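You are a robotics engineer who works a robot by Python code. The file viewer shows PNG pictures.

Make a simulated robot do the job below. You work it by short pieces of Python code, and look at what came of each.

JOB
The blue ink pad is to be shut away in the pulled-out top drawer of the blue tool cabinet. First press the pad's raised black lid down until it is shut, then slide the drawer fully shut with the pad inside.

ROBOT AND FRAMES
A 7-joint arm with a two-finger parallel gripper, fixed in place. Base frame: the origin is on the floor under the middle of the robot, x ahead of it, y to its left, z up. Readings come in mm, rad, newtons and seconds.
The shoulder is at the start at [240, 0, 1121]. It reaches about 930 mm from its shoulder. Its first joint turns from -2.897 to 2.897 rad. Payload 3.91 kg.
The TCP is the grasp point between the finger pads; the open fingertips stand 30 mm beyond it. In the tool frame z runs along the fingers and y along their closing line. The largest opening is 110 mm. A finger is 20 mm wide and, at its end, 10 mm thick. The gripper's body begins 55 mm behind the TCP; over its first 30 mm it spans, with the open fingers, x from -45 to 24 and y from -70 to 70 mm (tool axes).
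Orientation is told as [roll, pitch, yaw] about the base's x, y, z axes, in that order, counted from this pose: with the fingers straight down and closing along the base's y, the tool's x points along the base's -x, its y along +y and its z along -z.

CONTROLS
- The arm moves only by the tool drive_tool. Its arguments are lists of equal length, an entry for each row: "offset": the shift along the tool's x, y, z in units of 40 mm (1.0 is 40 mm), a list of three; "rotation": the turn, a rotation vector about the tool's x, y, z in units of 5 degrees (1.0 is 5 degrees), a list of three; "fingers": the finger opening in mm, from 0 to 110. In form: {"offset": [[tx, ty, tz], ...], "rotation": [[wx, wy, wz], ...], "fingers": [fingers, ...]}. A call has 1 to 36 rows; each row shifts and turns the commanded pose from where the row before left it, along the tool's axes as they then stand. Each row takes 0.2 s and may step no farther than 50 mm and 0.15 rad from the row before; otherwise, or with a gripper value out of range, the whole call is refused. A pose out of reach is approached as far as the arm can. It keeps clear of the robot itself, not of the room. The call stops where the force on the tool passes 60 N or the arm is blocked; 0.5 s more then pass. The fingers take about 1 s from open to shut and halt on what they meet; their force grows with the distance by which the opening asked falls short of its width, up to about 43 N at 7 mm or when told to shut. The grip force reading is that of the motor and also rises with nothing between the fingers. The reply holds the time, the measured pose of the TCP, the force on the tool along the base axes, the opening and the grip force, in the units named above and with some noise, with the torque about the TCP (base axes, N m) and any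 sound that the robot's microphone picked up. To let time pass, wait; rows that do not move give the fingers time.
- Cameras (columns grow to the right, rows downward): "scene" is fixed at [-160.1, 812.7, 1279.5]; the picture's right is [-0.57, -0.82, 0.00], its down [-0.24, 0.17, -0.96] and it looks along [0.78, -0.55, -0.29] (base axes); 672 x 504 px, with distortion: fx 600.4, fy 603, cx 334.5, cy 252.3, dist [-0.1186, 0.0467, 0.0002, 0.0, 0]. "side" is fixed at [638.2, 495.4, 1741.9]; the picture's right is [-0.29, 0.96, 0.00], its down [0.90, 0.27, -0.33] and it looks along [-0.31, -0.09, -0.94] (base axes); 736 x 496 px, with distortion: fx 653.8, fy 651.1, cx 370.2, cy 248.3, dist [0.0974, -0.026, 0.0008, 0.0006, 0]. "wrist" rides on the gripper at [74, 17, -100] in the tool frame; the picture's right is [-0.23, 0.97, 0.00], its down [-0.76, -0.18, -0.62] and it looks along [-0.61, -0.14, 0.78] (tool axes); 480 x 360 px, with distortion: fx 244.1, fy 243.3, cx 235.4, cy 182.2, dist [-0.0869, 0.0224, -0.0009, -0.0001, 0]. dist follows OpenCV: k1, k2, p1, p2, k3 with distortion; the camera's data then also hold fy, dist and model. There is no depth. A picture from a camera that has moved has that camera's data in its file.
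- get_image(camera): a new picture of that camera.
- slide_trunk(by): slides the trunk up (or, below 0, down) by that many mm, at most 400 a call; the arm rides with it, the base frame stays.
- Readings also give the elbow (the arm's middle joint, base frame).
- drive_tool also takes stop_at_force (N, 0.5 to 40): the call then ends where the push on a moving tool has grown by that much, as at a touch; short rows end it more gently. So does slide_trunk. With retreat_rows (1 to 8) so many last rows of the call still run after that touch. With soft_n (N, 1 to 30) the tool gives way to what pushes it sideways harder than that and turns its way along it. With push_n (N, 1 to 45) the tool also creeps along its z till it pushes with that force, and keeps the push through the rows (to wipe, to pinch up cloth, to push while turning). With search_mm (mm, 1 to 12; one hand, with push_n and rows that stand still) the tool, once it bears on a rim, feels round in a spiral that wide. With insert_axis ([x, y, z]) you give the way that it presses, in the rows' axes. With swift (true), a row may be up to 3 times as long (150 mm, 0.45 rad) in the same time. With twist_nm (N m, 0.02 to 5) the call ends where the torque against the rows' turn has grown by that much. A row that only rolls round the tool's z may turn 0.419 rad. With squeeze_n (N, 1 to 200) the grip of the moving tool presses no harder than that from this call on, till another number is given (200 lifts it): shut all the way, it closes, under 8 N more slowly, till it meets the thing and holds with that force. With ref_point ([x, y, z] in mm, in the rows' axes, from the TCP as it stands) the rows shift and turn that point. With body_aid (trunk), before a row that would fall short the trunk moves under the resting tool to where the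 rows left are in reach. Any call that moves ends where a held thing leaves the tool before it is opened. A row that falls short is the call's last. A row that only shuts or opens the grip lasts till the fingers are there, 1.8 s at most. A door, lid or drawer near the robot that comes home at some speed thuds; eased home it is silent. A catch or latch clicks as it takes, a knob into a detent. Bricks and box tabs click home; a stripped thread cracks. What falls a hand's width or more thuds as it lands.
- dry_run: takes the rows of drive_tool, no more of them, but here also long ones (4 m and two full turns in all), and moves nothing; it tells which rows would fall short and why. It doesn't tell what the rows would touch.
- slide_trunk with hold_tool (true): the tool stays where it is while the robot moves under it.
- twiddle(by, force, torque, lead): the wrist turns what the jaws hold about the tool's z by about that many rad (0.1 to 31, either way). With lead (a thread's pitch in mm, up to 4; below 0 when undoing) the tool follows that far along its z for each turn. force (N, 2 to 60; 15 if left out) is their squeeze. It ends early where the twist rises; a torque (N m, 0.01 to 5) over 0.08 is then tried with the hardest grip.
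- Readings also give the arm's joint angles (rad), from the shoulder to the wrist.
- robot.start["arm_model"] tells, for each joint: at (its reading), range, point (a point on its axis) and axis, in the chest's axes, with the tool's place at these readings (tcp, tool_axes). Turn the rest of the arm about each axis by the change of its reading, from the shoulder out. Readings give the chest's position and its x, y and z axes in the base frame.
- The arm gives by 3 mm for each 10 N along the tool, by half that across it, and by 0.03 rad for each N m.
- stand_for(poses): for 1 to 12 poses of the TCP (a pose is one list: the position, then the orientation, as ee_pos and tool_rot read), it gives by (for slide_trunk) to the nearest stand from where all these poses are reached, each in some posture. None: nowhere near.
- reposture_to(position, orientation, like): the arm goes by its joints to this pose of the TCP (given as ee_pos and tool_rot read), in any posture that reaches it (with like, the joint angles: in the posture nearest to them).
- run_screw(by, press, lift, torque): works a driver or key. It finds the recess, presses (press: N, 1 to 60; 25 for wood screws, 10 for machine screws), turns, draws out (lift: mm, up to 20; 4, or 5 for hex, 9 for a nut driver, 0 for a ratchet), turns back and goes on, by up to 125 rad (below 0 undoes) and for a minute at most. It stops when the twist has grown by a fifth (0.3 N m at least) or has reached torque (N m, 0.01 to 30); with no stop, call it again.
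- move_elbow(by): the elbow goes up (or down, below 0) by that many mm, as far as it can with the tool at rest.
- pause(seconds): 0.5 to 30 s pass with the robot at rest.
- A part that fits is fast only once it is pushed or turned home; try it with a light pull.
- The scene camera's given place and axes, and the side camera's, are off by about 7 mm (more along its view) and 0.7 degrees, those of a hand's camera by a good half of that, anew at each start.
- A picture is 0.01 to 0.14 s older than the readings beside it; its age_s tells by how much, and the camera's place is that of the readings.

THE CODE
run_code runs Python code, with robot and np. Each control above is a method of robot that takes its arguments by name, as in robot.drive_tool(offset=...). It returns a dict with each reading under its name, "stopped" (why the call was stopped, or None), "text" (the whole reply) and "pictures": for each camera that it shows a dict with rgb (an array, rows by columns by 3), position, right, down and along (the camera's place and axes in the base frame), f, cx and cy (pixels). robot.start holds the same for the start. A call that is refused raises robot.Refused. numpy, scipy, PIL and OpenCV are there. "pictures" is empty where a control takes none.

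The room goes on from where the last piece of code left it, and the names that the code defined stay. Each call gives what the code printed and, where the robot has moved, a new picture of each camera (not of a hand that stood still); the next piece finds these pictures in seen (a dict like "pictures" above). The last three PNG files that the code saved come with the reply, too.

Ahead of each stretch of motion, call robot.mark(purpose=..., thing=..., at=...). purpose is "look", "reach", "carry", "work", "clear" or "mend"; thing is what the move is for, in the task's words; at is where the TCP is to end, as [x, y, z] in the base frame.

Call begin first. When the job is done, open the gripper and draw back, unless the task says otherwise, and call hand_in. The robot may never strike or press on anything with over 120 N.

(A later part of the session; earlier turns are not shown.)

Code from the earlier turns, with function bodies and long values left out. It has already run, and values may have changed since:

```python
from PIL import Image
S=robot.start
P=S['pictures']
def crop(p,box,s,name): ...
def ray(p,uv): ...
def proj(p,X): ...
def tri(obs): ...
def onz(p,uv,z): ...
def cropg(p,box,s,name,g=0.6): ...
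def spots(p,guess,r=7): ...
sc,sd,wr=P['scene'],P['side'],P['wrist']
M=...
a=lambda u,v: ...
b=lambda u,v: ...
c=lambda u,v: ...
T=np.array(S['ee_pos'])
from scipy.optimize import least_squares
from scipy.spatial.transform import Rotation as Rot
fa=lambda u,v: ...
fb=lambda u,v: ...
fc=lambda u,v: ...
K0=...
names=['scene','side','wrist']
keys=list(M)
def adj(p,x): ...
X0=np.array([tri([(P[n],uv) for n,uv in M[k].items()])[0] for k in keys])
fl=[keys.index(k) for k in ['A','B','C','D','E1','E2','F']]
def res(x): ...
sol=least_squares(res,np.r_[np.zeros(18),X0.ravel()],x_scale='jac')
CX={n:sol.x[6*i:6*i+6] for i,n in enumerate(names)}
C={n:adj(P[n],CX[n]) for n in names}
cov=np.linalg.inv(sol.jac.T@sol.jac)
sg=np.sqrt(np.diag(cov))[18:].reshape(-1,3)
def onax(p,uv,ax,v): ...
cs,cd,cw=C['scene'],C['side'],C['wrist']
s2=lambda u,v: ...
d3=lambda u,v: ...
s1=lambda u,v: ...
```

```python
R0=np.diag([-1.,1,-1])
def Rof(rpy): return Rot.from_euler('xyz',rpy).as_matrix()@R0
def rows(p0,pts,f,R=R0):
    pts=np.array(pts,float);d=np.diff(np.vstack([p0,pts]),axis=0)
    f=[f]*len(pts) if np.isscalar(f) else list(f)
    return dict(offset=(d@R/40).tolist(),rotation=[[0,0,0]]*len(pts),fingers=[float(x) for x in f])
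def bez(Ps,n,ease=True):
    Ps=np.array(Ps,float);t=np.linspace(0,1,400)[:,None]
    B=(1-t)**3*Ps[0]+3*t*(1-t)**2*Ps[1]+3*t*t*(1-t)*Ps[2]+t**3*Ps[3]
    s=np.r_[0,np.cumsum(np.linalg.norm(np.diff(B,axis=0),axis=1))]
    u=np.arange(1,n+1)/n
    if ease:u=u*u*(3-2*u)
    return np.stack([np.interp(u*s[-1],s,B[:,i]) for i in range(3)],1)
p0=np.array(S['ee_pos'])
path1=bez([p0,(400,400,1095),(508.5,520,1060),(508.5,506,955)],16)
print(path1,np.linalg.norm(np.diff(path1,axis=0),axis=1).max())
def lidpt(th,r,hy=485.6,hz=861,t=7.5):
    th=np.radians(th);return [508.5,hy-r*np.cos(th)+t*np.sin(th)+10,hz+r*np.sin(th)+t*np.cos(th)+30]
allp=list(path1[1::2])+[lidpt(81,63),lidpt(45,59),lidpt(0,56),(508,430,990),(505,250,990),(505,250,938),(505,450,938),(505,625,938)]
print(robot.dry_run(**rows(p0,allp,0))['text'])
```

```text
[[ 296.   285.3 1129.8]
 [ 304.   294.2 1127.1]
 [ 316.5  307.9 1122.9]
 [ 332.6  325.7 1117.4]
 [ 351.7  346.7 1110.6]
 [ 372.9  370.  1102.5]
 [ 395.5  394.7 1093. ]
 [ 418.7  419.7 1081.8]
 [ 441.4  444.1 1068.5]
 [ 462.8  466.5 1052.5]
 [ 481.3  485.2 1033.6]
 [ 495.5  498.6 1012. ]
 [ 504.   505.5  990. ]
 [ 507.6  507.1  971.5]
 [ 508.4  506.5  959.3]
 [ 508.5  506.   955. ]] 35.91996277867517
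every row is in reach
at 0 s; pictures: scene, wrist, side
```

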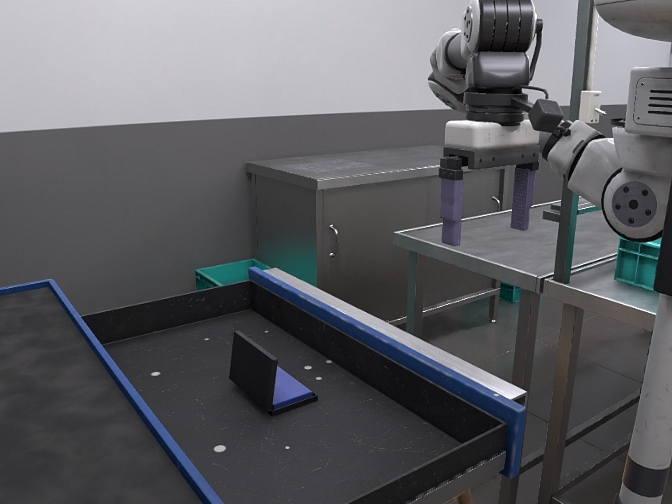

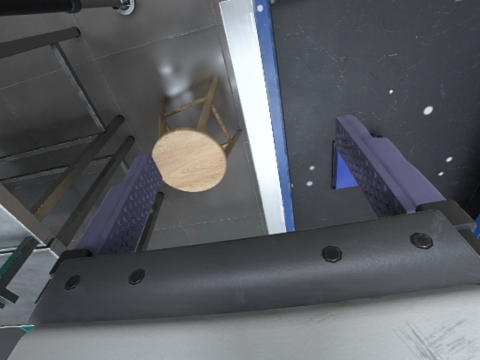

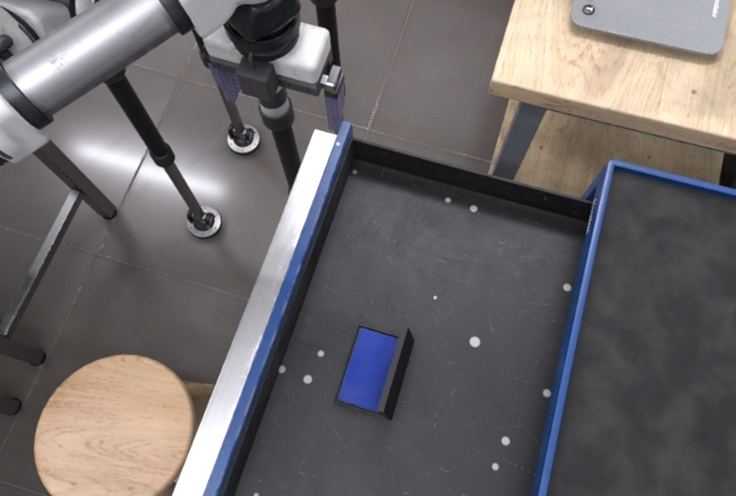

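```python
robot.mark(purpose="reach",thing="ink pad's raised black lid",at=[508.5,506,955])
r=robot.drive_tool(**rows(p0,path1,0));print(r['text'])
cmd=path1[-1].copy()
```

```text
t: 3.6
ee_pos: [509.1, 506.4, 954.1]
tool_rot: [-0.002, 0.002, 0.003]
ft_force: [-0.3, -0.3, 0.5]
torque: [0.0, 0.02, 0.01]
opening: 0.0
grip_force: 33.3
joint angles: [-0.332, 1.677, -1.587, 1.497, -1.461, 1.564, -1.316]
elbow: [567.0, 149.0, 1157.6]
joints allow a turn about the tool's z of: [4.363, -1.571]
trunk travel left (down, up): [-636.0, 47.0]
chest position: [141.3, -0.3, 1120.0]
chest axes: [[1.0, 0.0, 0.0], [0.0, 1.0, 0.0001], [0.0, -0.0001, 1.0]]
at 4 s; pictures: scene, wrist, side
```

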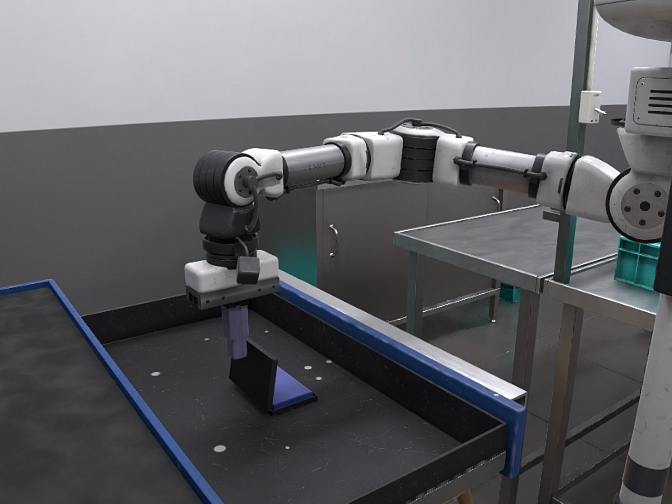

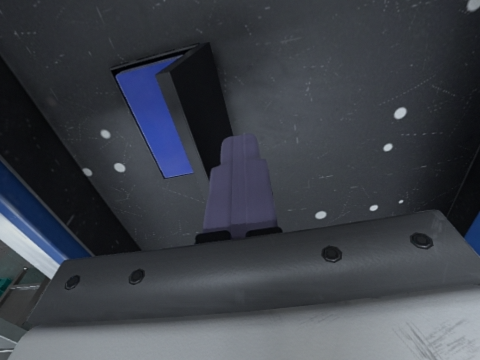

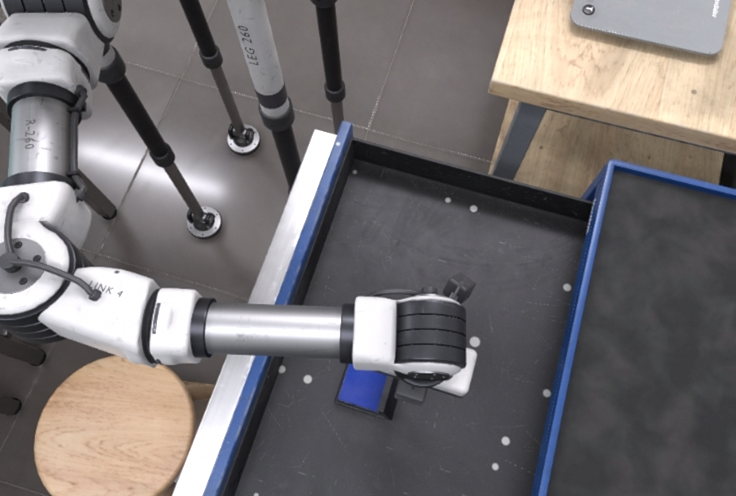

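```python
from PIL import ImageDraw
def overlay(n,p,box,s,name,segs,g=.6):
    q=adj(p,CX[n]);aa=(255*(p['rgb']/255.)**g).astype(np.uint8)
    im=Image.fromarray(aa).crop(box);im=im.resize((im.width*s,im.height*s),Image.BICUBIC);d=ImageDraw.Draw(im)
    for X in segs:
        u,v=(proj(q,X)[0]+.5-box[:2])*s;d.ellipse([u-3,v-3,u+3,v+3],fill='red')
    im.save(name)
T=np.array(r['ee_pos'])
pts=list(sol.x[18:].reshape(-1,3))+[T+[dx,dy,-30] for dx in(-10,10) for dy in(-10,10)]+[[454,474.3,932.6],[454,485.6,861]]
overlay('scene',seen['scene'],(200,290,340,430),7,'c1.png',pts)
overlay('wrist',seen['wrist'],(70,20,420,240),4,'c2.png',pts)
```

```text
at 4 s; pictures: c1.png, c2.png
```

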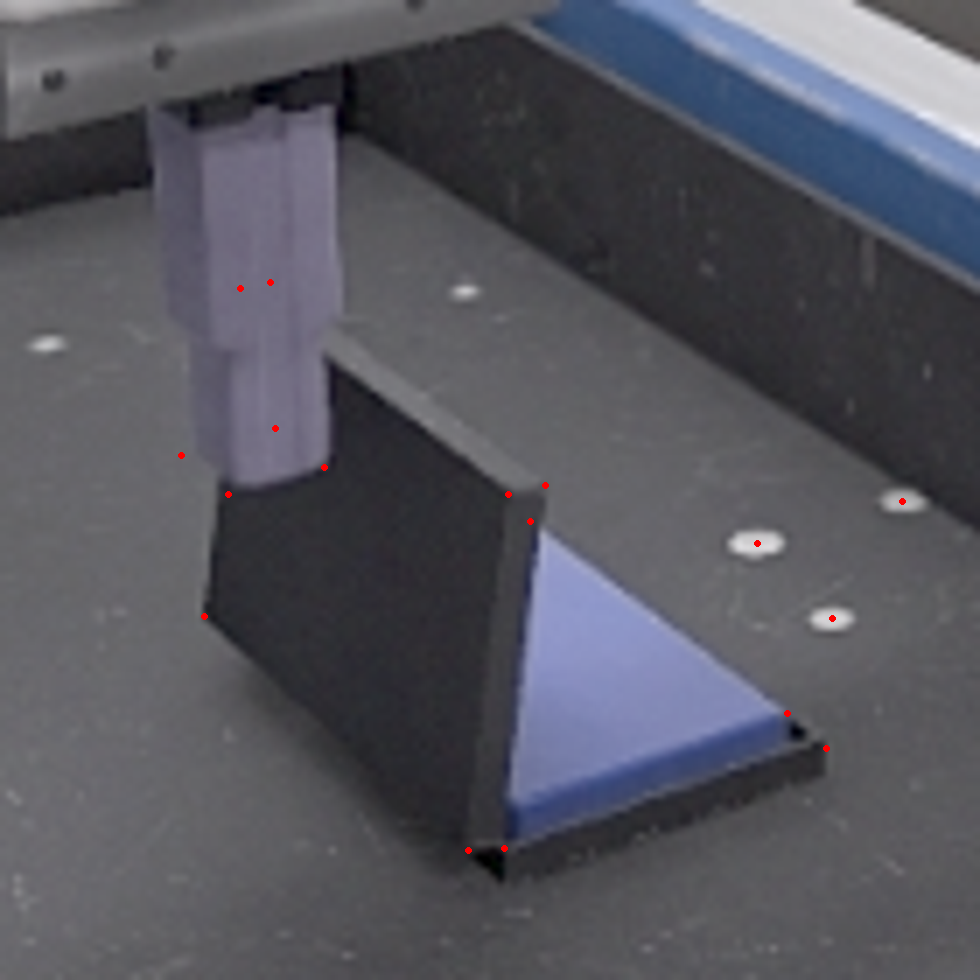

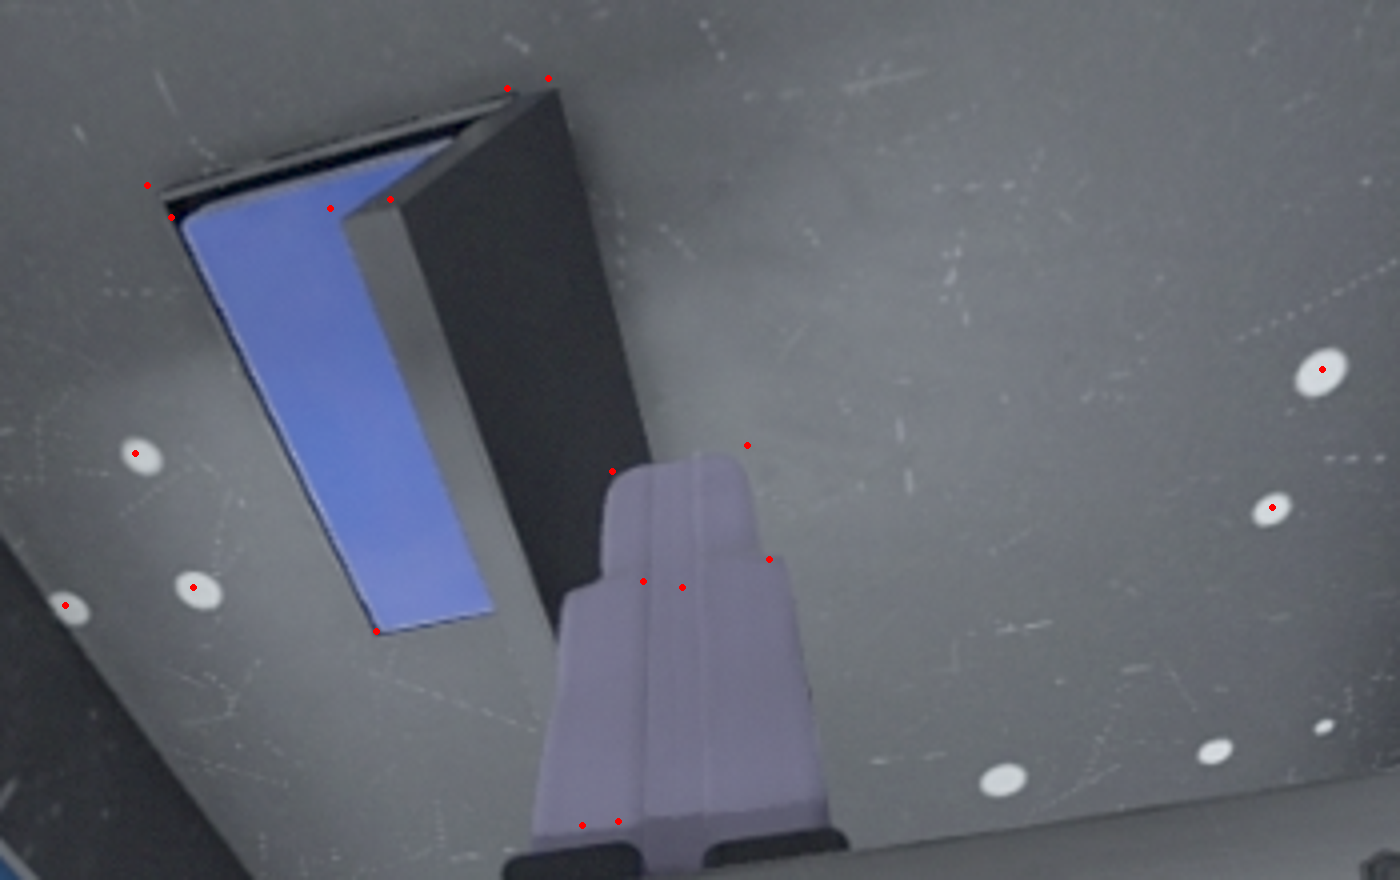

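```python
ths=np.linspace(81,0,16);rs=np.linspace(63,56,16)
arc=np.array([lidpt(t,q,hy=486.5) for t,q in zip(ths,rs)]);print(arc)
robot.mark(purpose="work",thing="ink pad's black lid",at=[float(x) for x in arc[-1]])
seg=[[508.5,500,955]]+list(arc[:6])
r=robot.drive_tool(**rows(cmd,seg,0),stop_at_force=6);print(r['text']);cmd=np.array(seg[-1])
overlay('scene',robot.get_image(camera='scene')['pictures']['scene'],(200,290,340,430),7,'c1.png',pts[:18])
```

```text
[[508.5 494.1 954.4]
 [508.5 488.2 953.4]
 [508.5 482.5 951.9]
 [508.5 477.1 949.9]
 [508.5 471.8 947.4]
 [508.5 466.9 944.5]
 [508.5 462.3 941.1]
 [508.5 458.1 937.4]
 [508.5 454.3 933.3]
 [508.5 450.9 928.8]
 [508.5 447.9 924.2]
 [508.5 445.5 919.3]
 [508.5 443.5 914.2]
 [508.5 442.  909. ]
 [508.5 441.  903.8]
 [508.5 440.5 898.5]]
t: 5.6
ee_pos: [508.0, 467.3, 942.8]
tool_rot: [-0.001, 0.002, 0.003]
ft_force: [-0.7, -0.5, 0.1]
torque: [-0.01, 0.02, 0.0]
opening: 0.0
grip_force: 33.6
joint angles: [-0.222, 1.669, -1.593, 1.651, -1.473, 1.541, -1.272]
elbow: [580.0, 115.1, 1155.2]
joints allow a turn about the tool's z of: [4.363, -1.745]
trunk travel left (down, up): [-636.0, 47.0]
chest position: [141.3, -0.4, 1120.0]
chest axes: [[1.0, 0.0001, 0.0], [-0.0001, 1.0, 0.0001], [0.0, -0.0001, 1.0]]
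at 6 s; pictures: scene, wrist, side, c1.png
```

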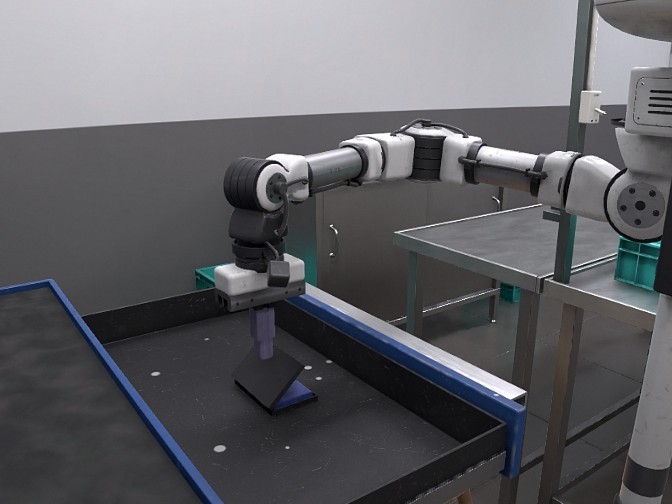

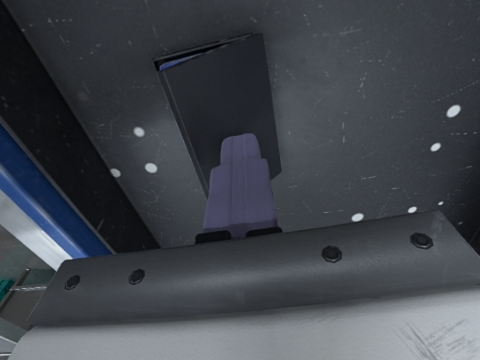

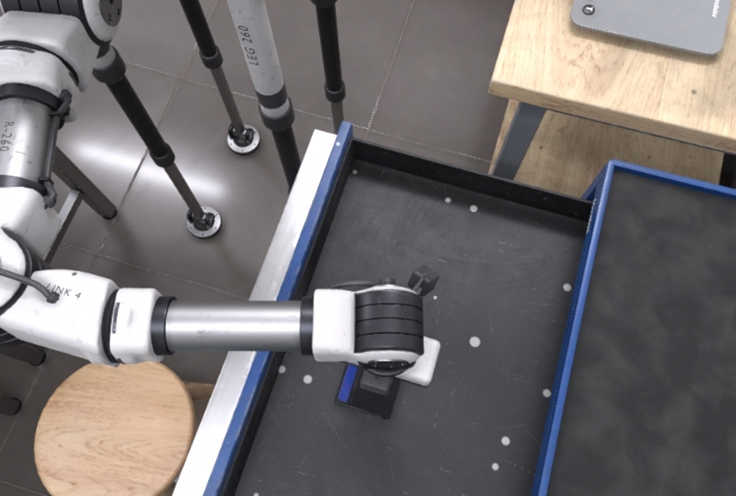

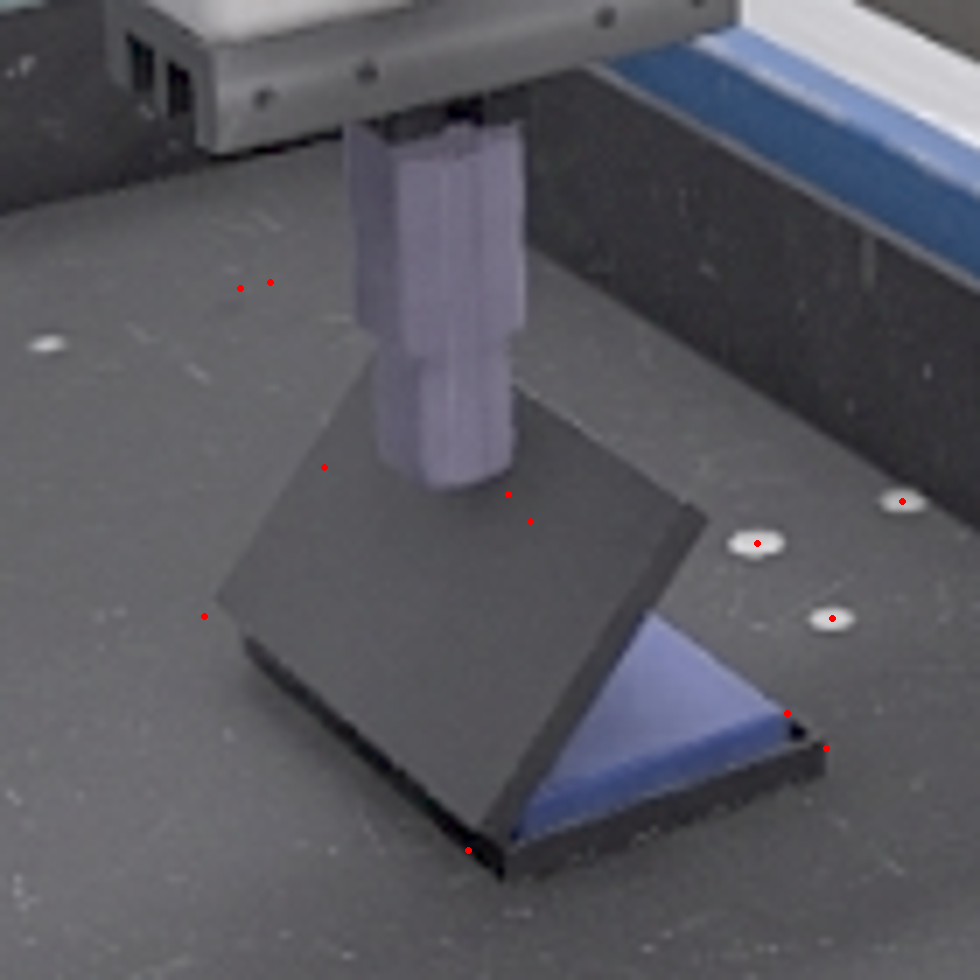

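```python
seg=list(arc[6:])+[[508.5,440.5,z] for z in (896.5,895,893.5,892)]
r=robot.drive_tool(**rows(cmd,seg,0),stop_at_force=8);print(r['text'])
overlay('scene',robot.get_image(camera='scene')['pictures']['scene'],(200,290,340,430),7,'c1.png',[])
```

```text
t: 9.3
ee_pos: [508.8, 441.4, 898.2]
tool_rot: [-0.001, 0.002, 0.003]
ft_force: [0.6, -0.1, 2.4]
torque: [0.01, 0.0, 0.02]
opening: 0.0
grip_force: 33.3
joint angles: [-0.155, 1.62, -1.655, 1.744, -1.534, 1.48, -1.248]
elbow: [591.7, 89.5, 1134.5]
joints allow a turn about the tool's z of: [4.189, -1.745]
trunk travel left (down, up): [-636.0, 47.0]
chest position: [141.1, -0.4, 1120.0]
chest axes: [[1.0, 0.0, 0.0002], [0.0, 1.0, 0.0002], [-0.0002, -0.0002, 1.0]]
heard: thud
stopped in row 12: the force on the tool changed by as much as was asked; the commanded pose now lies on the row's line, as far along as the tool got
at 9 s; pictures: scene, wrist, side, c1.png
```

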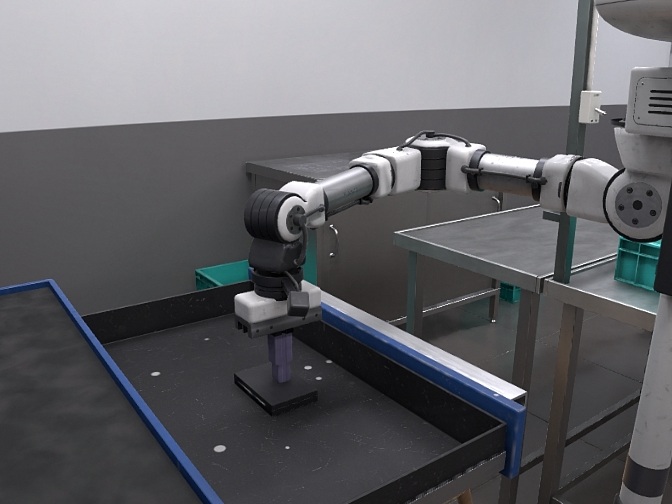

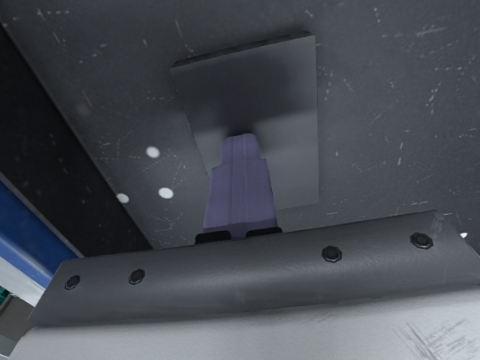

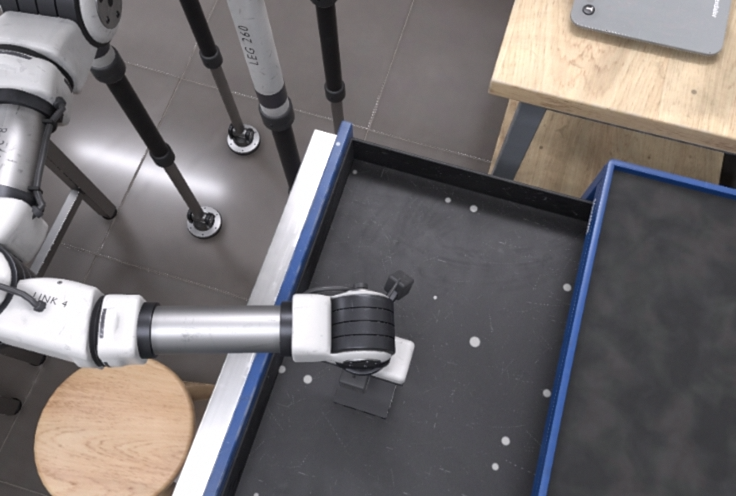

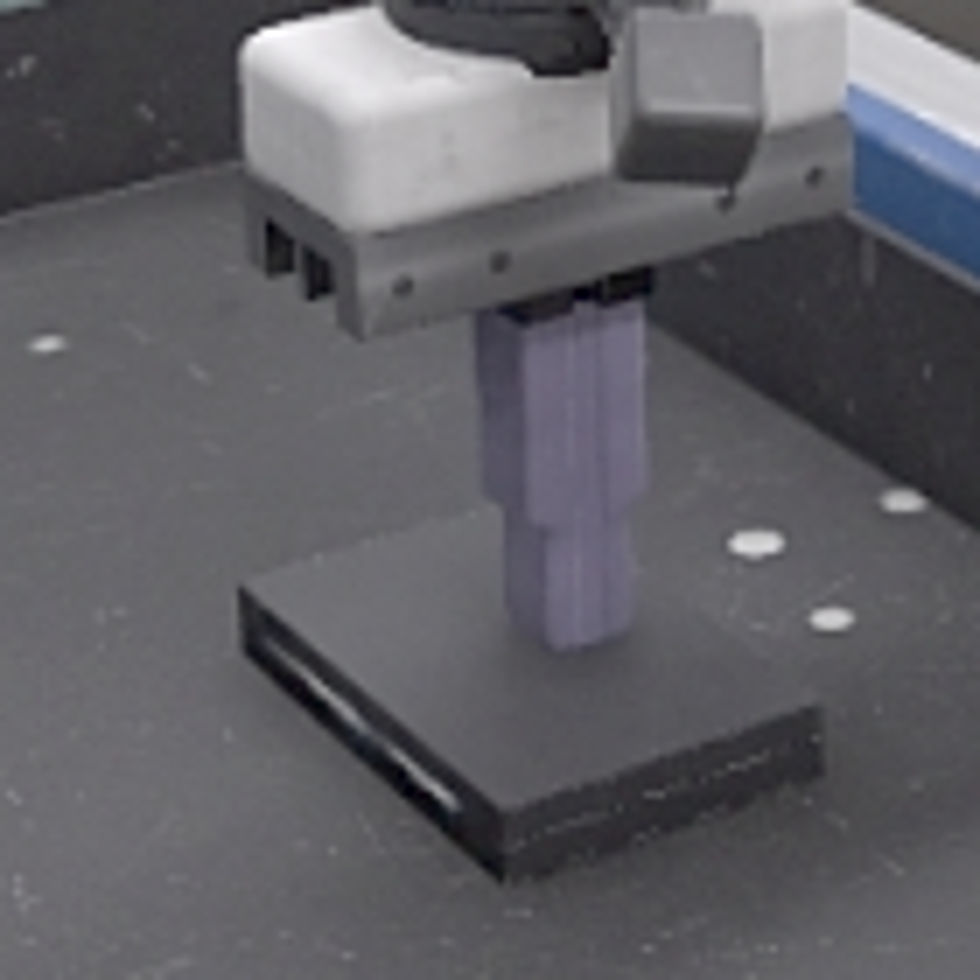

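```python
cmd=np.array([508.5,440.5,898.0])
path2=bez([cmd,(508.5,440,1025),(505,232,1040),(505,250,941)],15)
print(path2,np.linalg.norm(np.diff(path2,axis=0),axis=1).max())
print(robot.dry_run(**rows(cmd,list(path2)+[(505,y,941) for y in (350,450,550,630)],0))['text'])
```

```text
[[ 508.5  440.4  901.7]
 [ 508.5  439.6  912.1]
 [ 508.4  436.2  927.8]
 [ 508.3  428.1  946.9]
 [ 508.1  413.7  966.6]
 [ 507.7  393.   983.8]
 [ 507.3  367.6  996.7]
 [ 506.8  339.6 1004.1]
 [ 506.3  311.1 1005.4]
 [ 505.8  284.8 1000. ]
 [ 505.4  263.9  987.7]
 [ 505.1  252.2  970.8]
 [ 505.   248.9  955.1]
 [ 505.   249.4  944.7]
 [ 505.   250.   941. ]] 29.00238857097603
every row is in reach
at 9 s; pictures: scene, wrist, side
```

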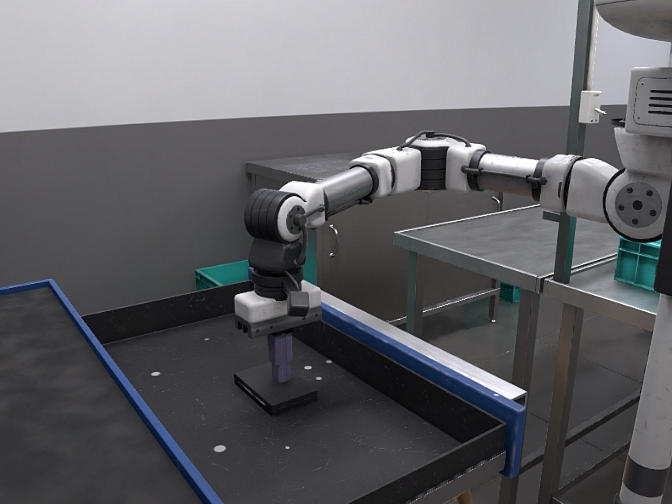

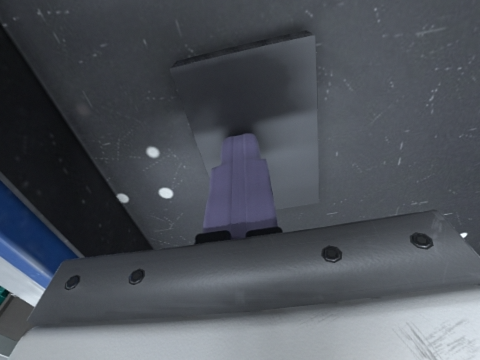

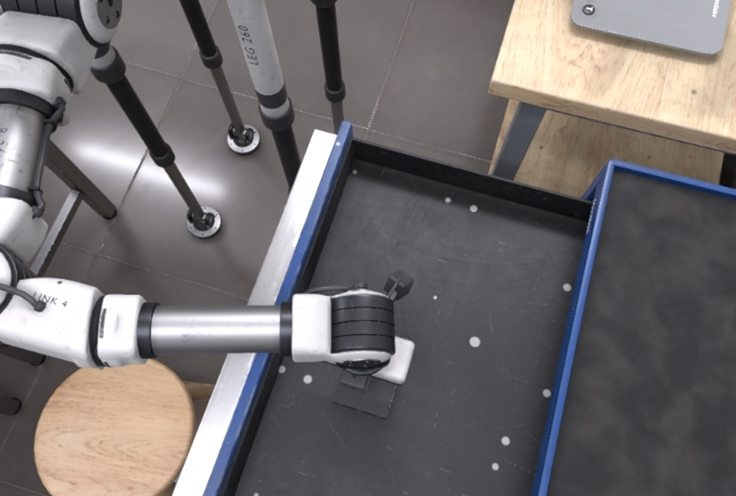

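```python
for uv in[(110,213),(37,357),(12,405)]:print('side foot',onz(cd,uv,0))
for uv in[(78,32),(120,118),(130,140)]:print('wrist foot',onz(cw,uv,0))
for z in (800,850,900,950):print(z,[onz(cs,uv,z) for uv in[(545,279),(655,315),(562,282),(394,232),(537,279)]])
cropg(P['scene'],(480,0,672,400),3,'c1.png',.8)
cropg(seen['scene'],(480,0,672,400),3,'c2.png',.8)
cropg(P['wrist'],(0,100,160,360),4,'c3.png',.8)
```

```text
side foot [ 171.4 -432.9    0. ]
side foot [ 600.5 -438.     0. ]
side foot [ 727.8 -440.     0. ]
wrist foot [ 175.3 -427.1    0. ]
wrist foot [ 601.9 -440.4    0. ]
wrist foot [ 739.3 -450.3    0. ]
800 [array([ 673.9, -411.7,  800. ]), array([ 387.8, -407.6,  800. ]), array([ 635.2, -427.2,  800. ]), array([1236. , -404.3,  800. ]), array([ 685.7, -395.3,  800. ])]
850 [array([ 587.9, -283.5,  850. ]), array([ 331.6, -279.8,  850. ]), array([ 553.2, -297.4,  850. ]), array([1091.3, -276.9,  850. ]), array([ 598.5, -268.8,  850. ])]
900 [array([ 501.8, -155.3,  900. ]), array([ 275.5, -152. ,  900. ]), array([ 471.2, -167.6,  900. ]), array([ 946.6, -149.4,  900. ]), array([ 511.2, -142.3,  900. ])]
950 [array([415.8, -27.1, 950. ]), array([219.3, -24.2, 950. ]), array([389.2, -37.7, 950. ]), array([801.9, -22. , 950. ]), array([423.9, -15.8, 950. ])]
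at 9 s; pictures: c1.png, c2.png, c3.png
```

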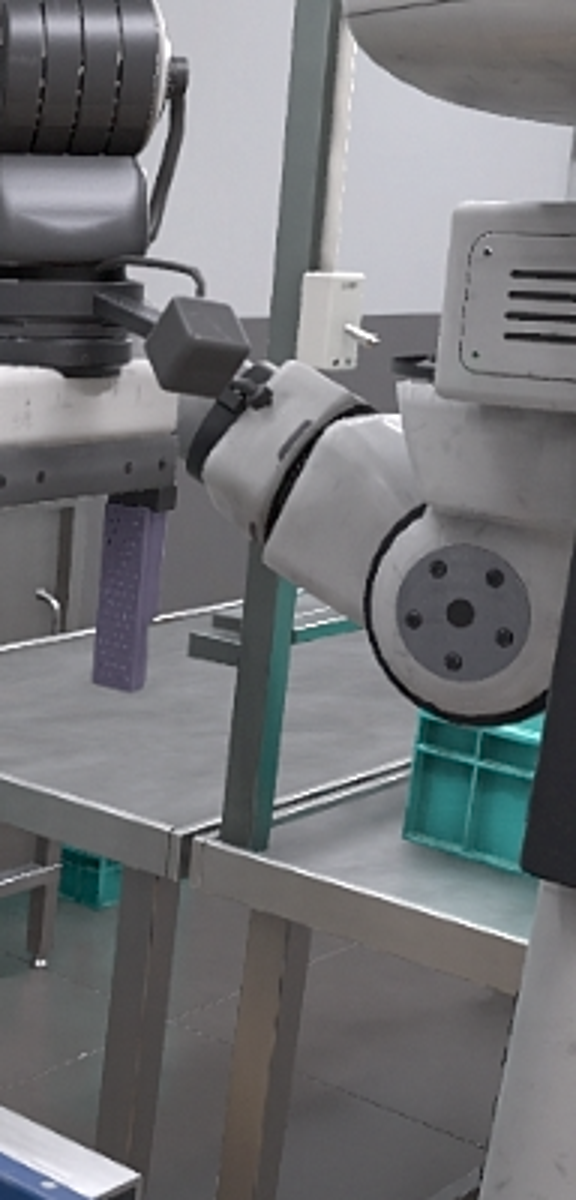

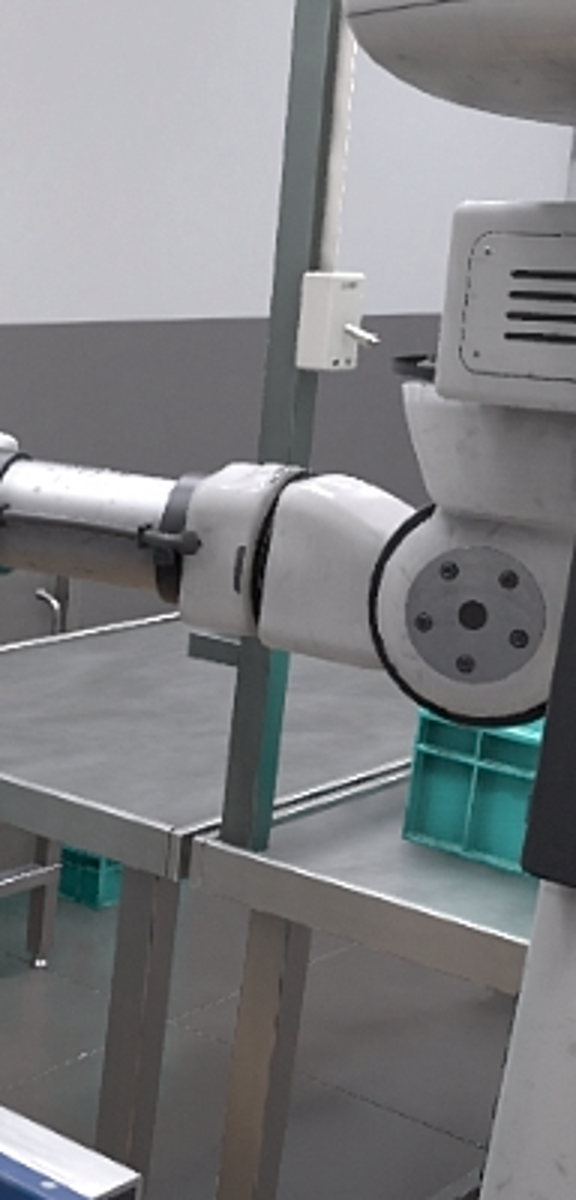

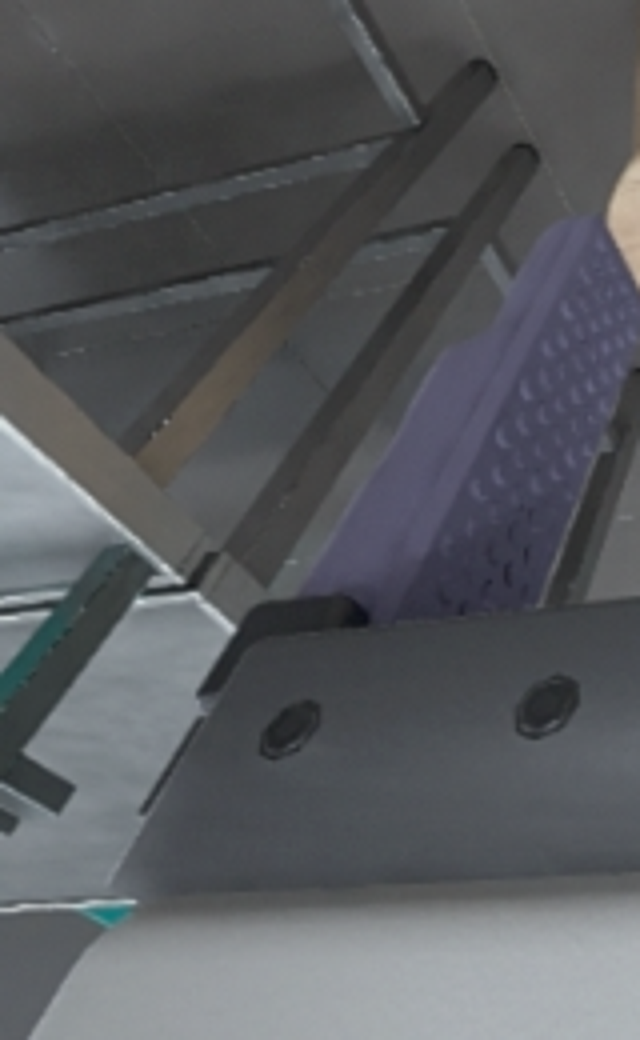

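```python
robot.mark(purpose="reach",thing="top drawer's handle",at=[505,250,941])
r=robot.drive_tool(**rows(cmd,path2,0));print(r['text']);cmd=path2[-1].copy()
overlay('scene',robot.get_image(camera='scene')['pictures']['scene'],(200,260,440,430),5,'c1.png',[])
overlay('wrist',robot.get_image(camera='wrist')['pictures']['wrist'],(0,0,480,360),3,'c2.png',[[x,276,z] for x in (460,480,505,530) for z in (929,909)],g=.9)
```

```text
t: 12.5
ee_pos: [503.8, 249.8, 940.9]
tool_rot: [-0.002, 0.002, 0.003]
ft_force: [-0.9, 0.0, -0.3]
torque: [0.0, 0.01, -0.03]
opening: 0.0
grip_force: 33.4
joint angles: [0.384, 1.672, -1.541, 2.274, -1.471, 1.529, -1.253]
elbow: [584.8, -102.3, 1158.1]
joints allow a turn about the tool's z of: [4.363, -1.745]
trunk travel left (down, up): [-636.0, 47.0]
chest position: [141.3, -0.3, 1120.0]
chest axes: [[1.0, 0.0, 0.0], [0.0, 1.0, 0.0], [0.0, 0.0, 1.0]]
at 13 s; pictures: scene, wrist, side, c1.png, c2.png
```

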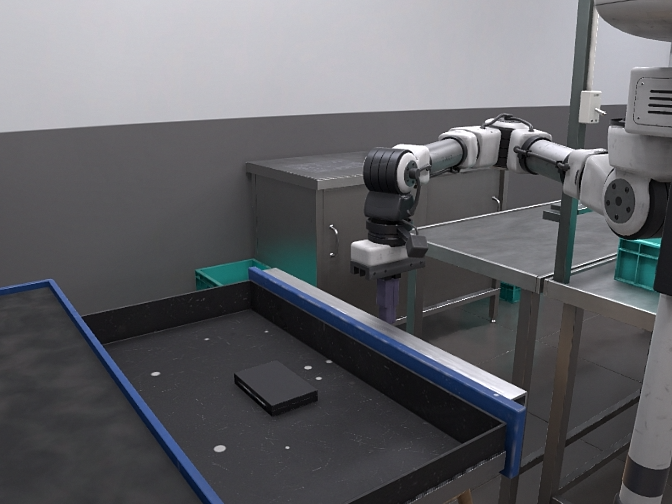

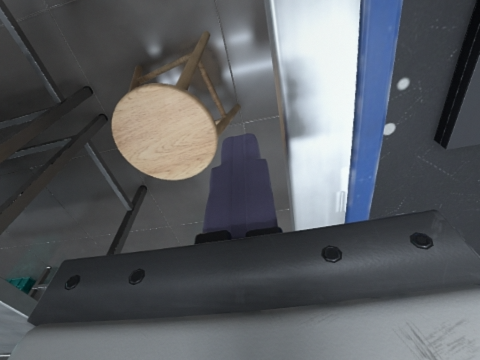

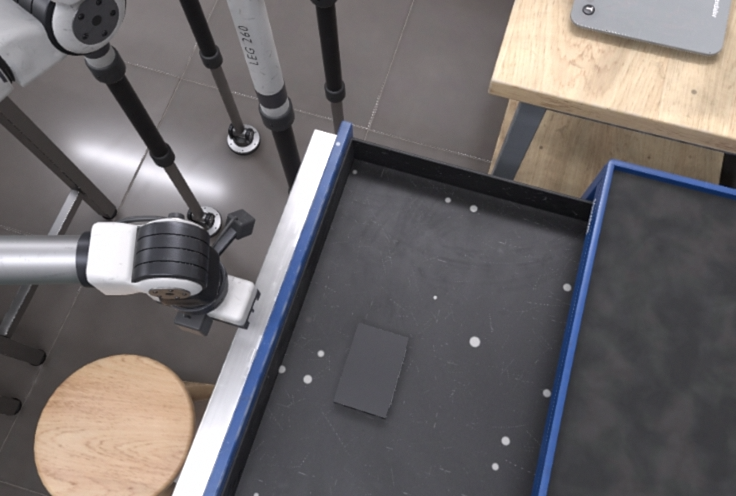

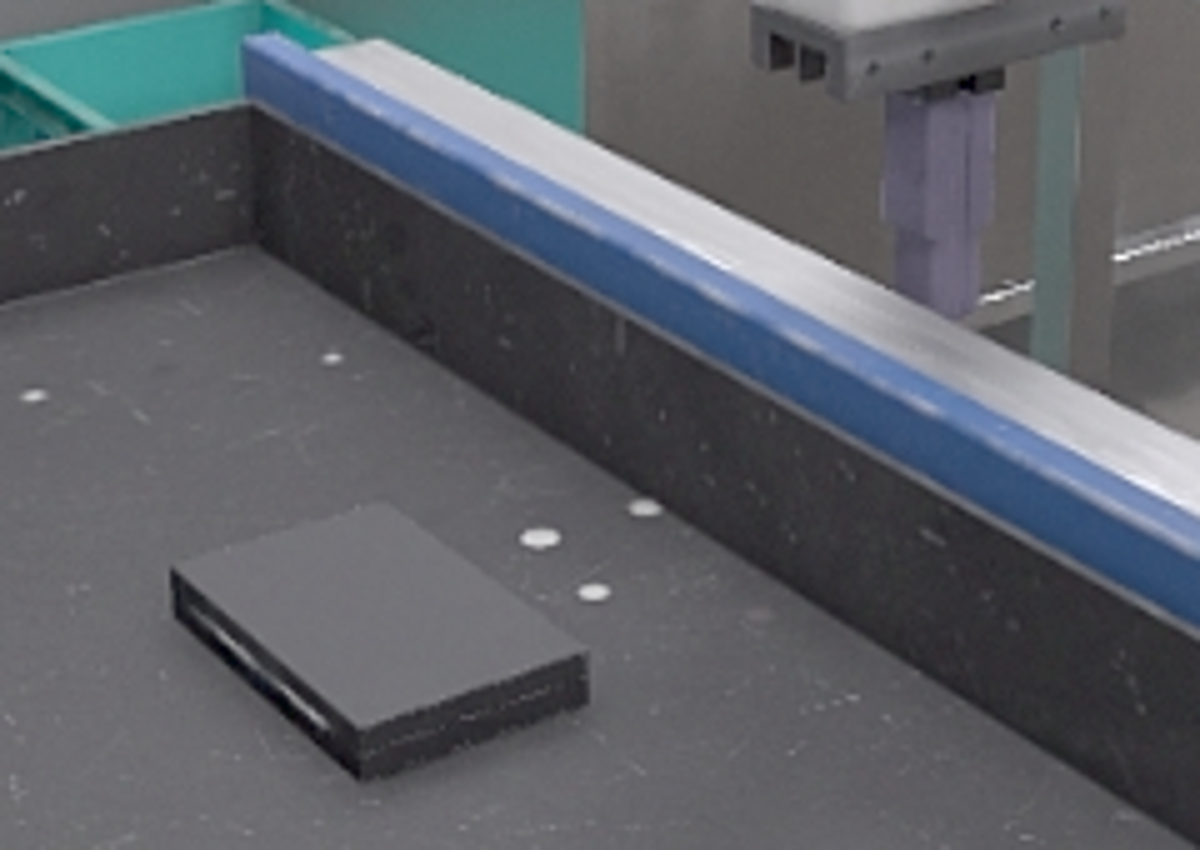

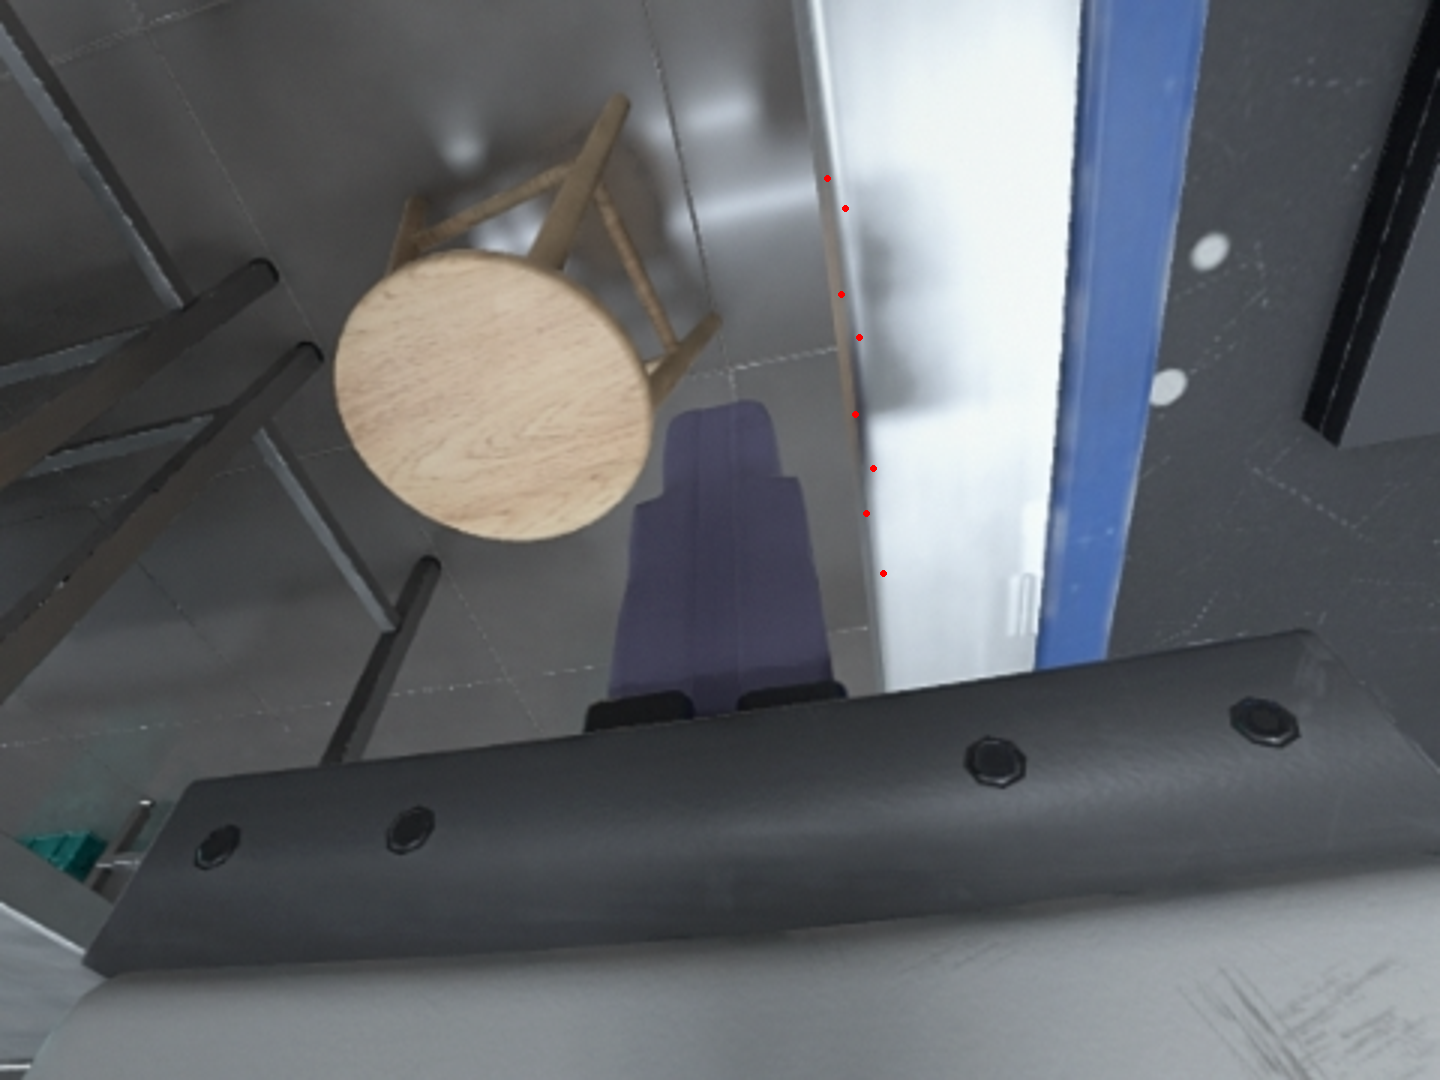

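```python
robot.mark(purpose="work",thing="top drawer of the blue tool cabinet",at=[505,608,941])
seg=[[505,y,941] for y in np.arange(255,286,5)]
r=robot.drive_tool(**rows(cmd,seg,0),stop_at_force=25);print(r['text'])
if not r['stopped']:
    cmd=np.array(seg[-1],float)
    v=np.r_[4,8,12,np.full(15,16.),12,8,4];ys=285+np.cumsum(v)/v.sum()*(580-285)
    seg=[[505,y,941] for y in ys]
    r=robot.drive_tool(**rows(cmd,seg,0));print(r['text']);cmd=np.array(seg[-1])
```

```text
t: 14.3
ee_pos: [504.8, 283.8, 941.4]
tool_rot: [-0.004, 0.004, 0.0]
ft_force: [0.8, -2.5, -2.1]
torque: [-0.09, 0.05, -0.03]
opening: 0.0
grip_force: 33.6
joint angles: [0.279, 1.677, -1.55, 2.196, -1.468, 1.531, -1.227]
elbow: [595.6, -67.6, 1157.0]
joints allow a turn about the tool's z of: [4.363, -1.745]
trunk travel left (down, up): [-636.0, 47.0]
chest position: [141.4, -0.4, 1119.9]
chest axes: [[1.0, 0.0, -0.0001], [0.0, 1.0, 0.0001], [0.0001, -0.0001, 1.0]]
t: 18.8
ee_pos: [504.6, 580.7, 942.3]
tool_rot: [-0.001, 0.002, 0.0]
ft_force: [-1.1, -2.9, 2.5]
torque: [-0.05, 0.0, 0.01]
opening: 0.0
grip_force: 32.5
joint angles: [-0.559, 1.646, -1.611, 1.169, -1.484, 1.566, -1.417]
elbow: [524.6, 217.0, 1145.9]
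joints allow a turn about the tool's z of: [4.363, -1.571]
trunk travel left (down, up): [-636.0, 47.0]
chest position: [140.3, 0.1, 1120.5]
chest axes: [[1.0, 0.0, 0.0002], [0.0, 1.0, 0.0003], [-0.0002, -0.0003, 1.0]]
at 19 s; pictures: scene, wrist, side
```

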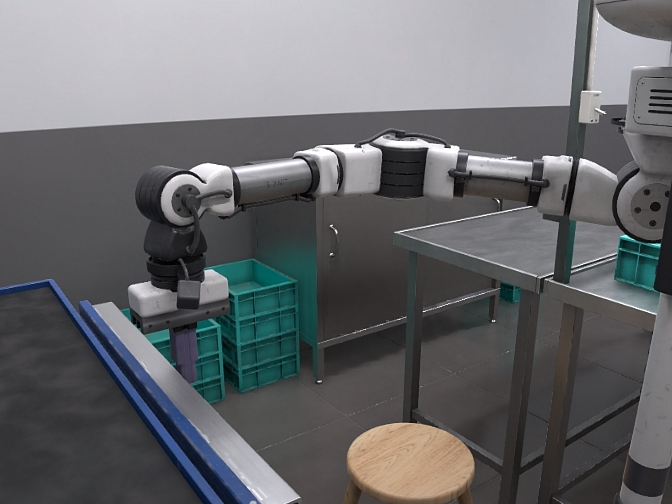

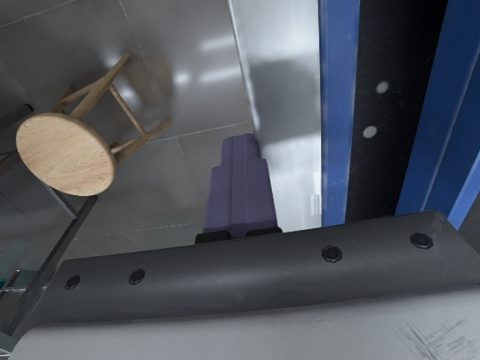

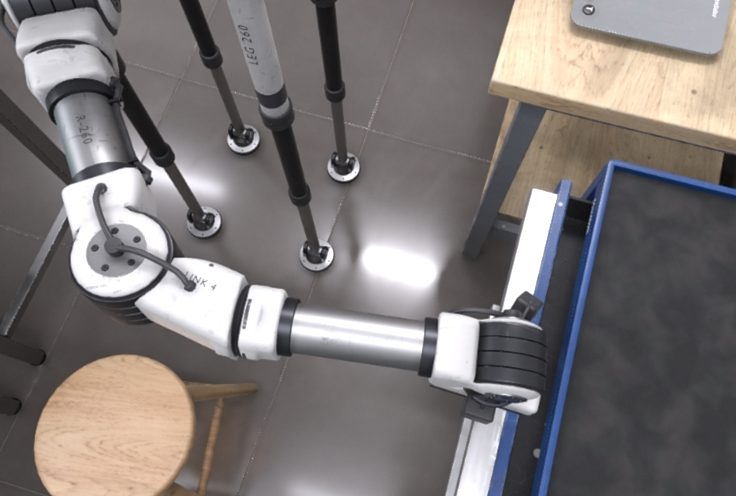

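```python
robot.mark(purpose="work",thing="top drawer of the blue tool cabinet",at=[505,624,941])
seg=[[505,y,941] for y in list(np.arange(585,606,5))+list(np.arange(608,636,3))]
r=robot.drive_tool(**rows(cmd,seg,0),stop_at_force=15);print(r['text'])
cropg(robot.get_image(camera='side')['pictures']['side'],(480,140,660,330),6,'c1.png',.8)
cropg(robot.get_image(camera='wrist')['pictures']['wrist'],(160,0,480,260),4,'c2.png',.8)
cropg(robot.get_image(camera='scene')['pictures']['scene'],(0,250,300,504),4,'c3.png',.8)
```

```text
t: 22.4
ee_pos: [505.0, 626.2, 941.1]
tool_rot: [-0.01, -0.002, 0.0]
ft_force: [0.0, -3.7, 0.1]
torque: [-0.08, 0.01, -0.01]
opening: 0.0
grip_force: 33.1
joint angles: [-0.74, 1.635, -1.623, 0.864, -1.489, 1.585, -1.539]
elbow: [481.3, 266.4, 1143.2]
joints allow a turn about the tool's z of: [4.538, -1.396]
trunk travel left (down, up): [-636.0, 46.0]
chest position: [140.5, 0.2, 1120.5]
chest axes: [[1.0, 0.0, 0.0], [0.0, 1.0, 0.0003], [0.0, -0.0003, 1.0]]
heard: click
stopped in row 15: the force on the tool changed by as much as was asked; the commanded pose now lies on the row's line, as far along as the tool got
at 22 s; pictures: scene, wrist, side, c1.png, c2.png, c3.png
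```

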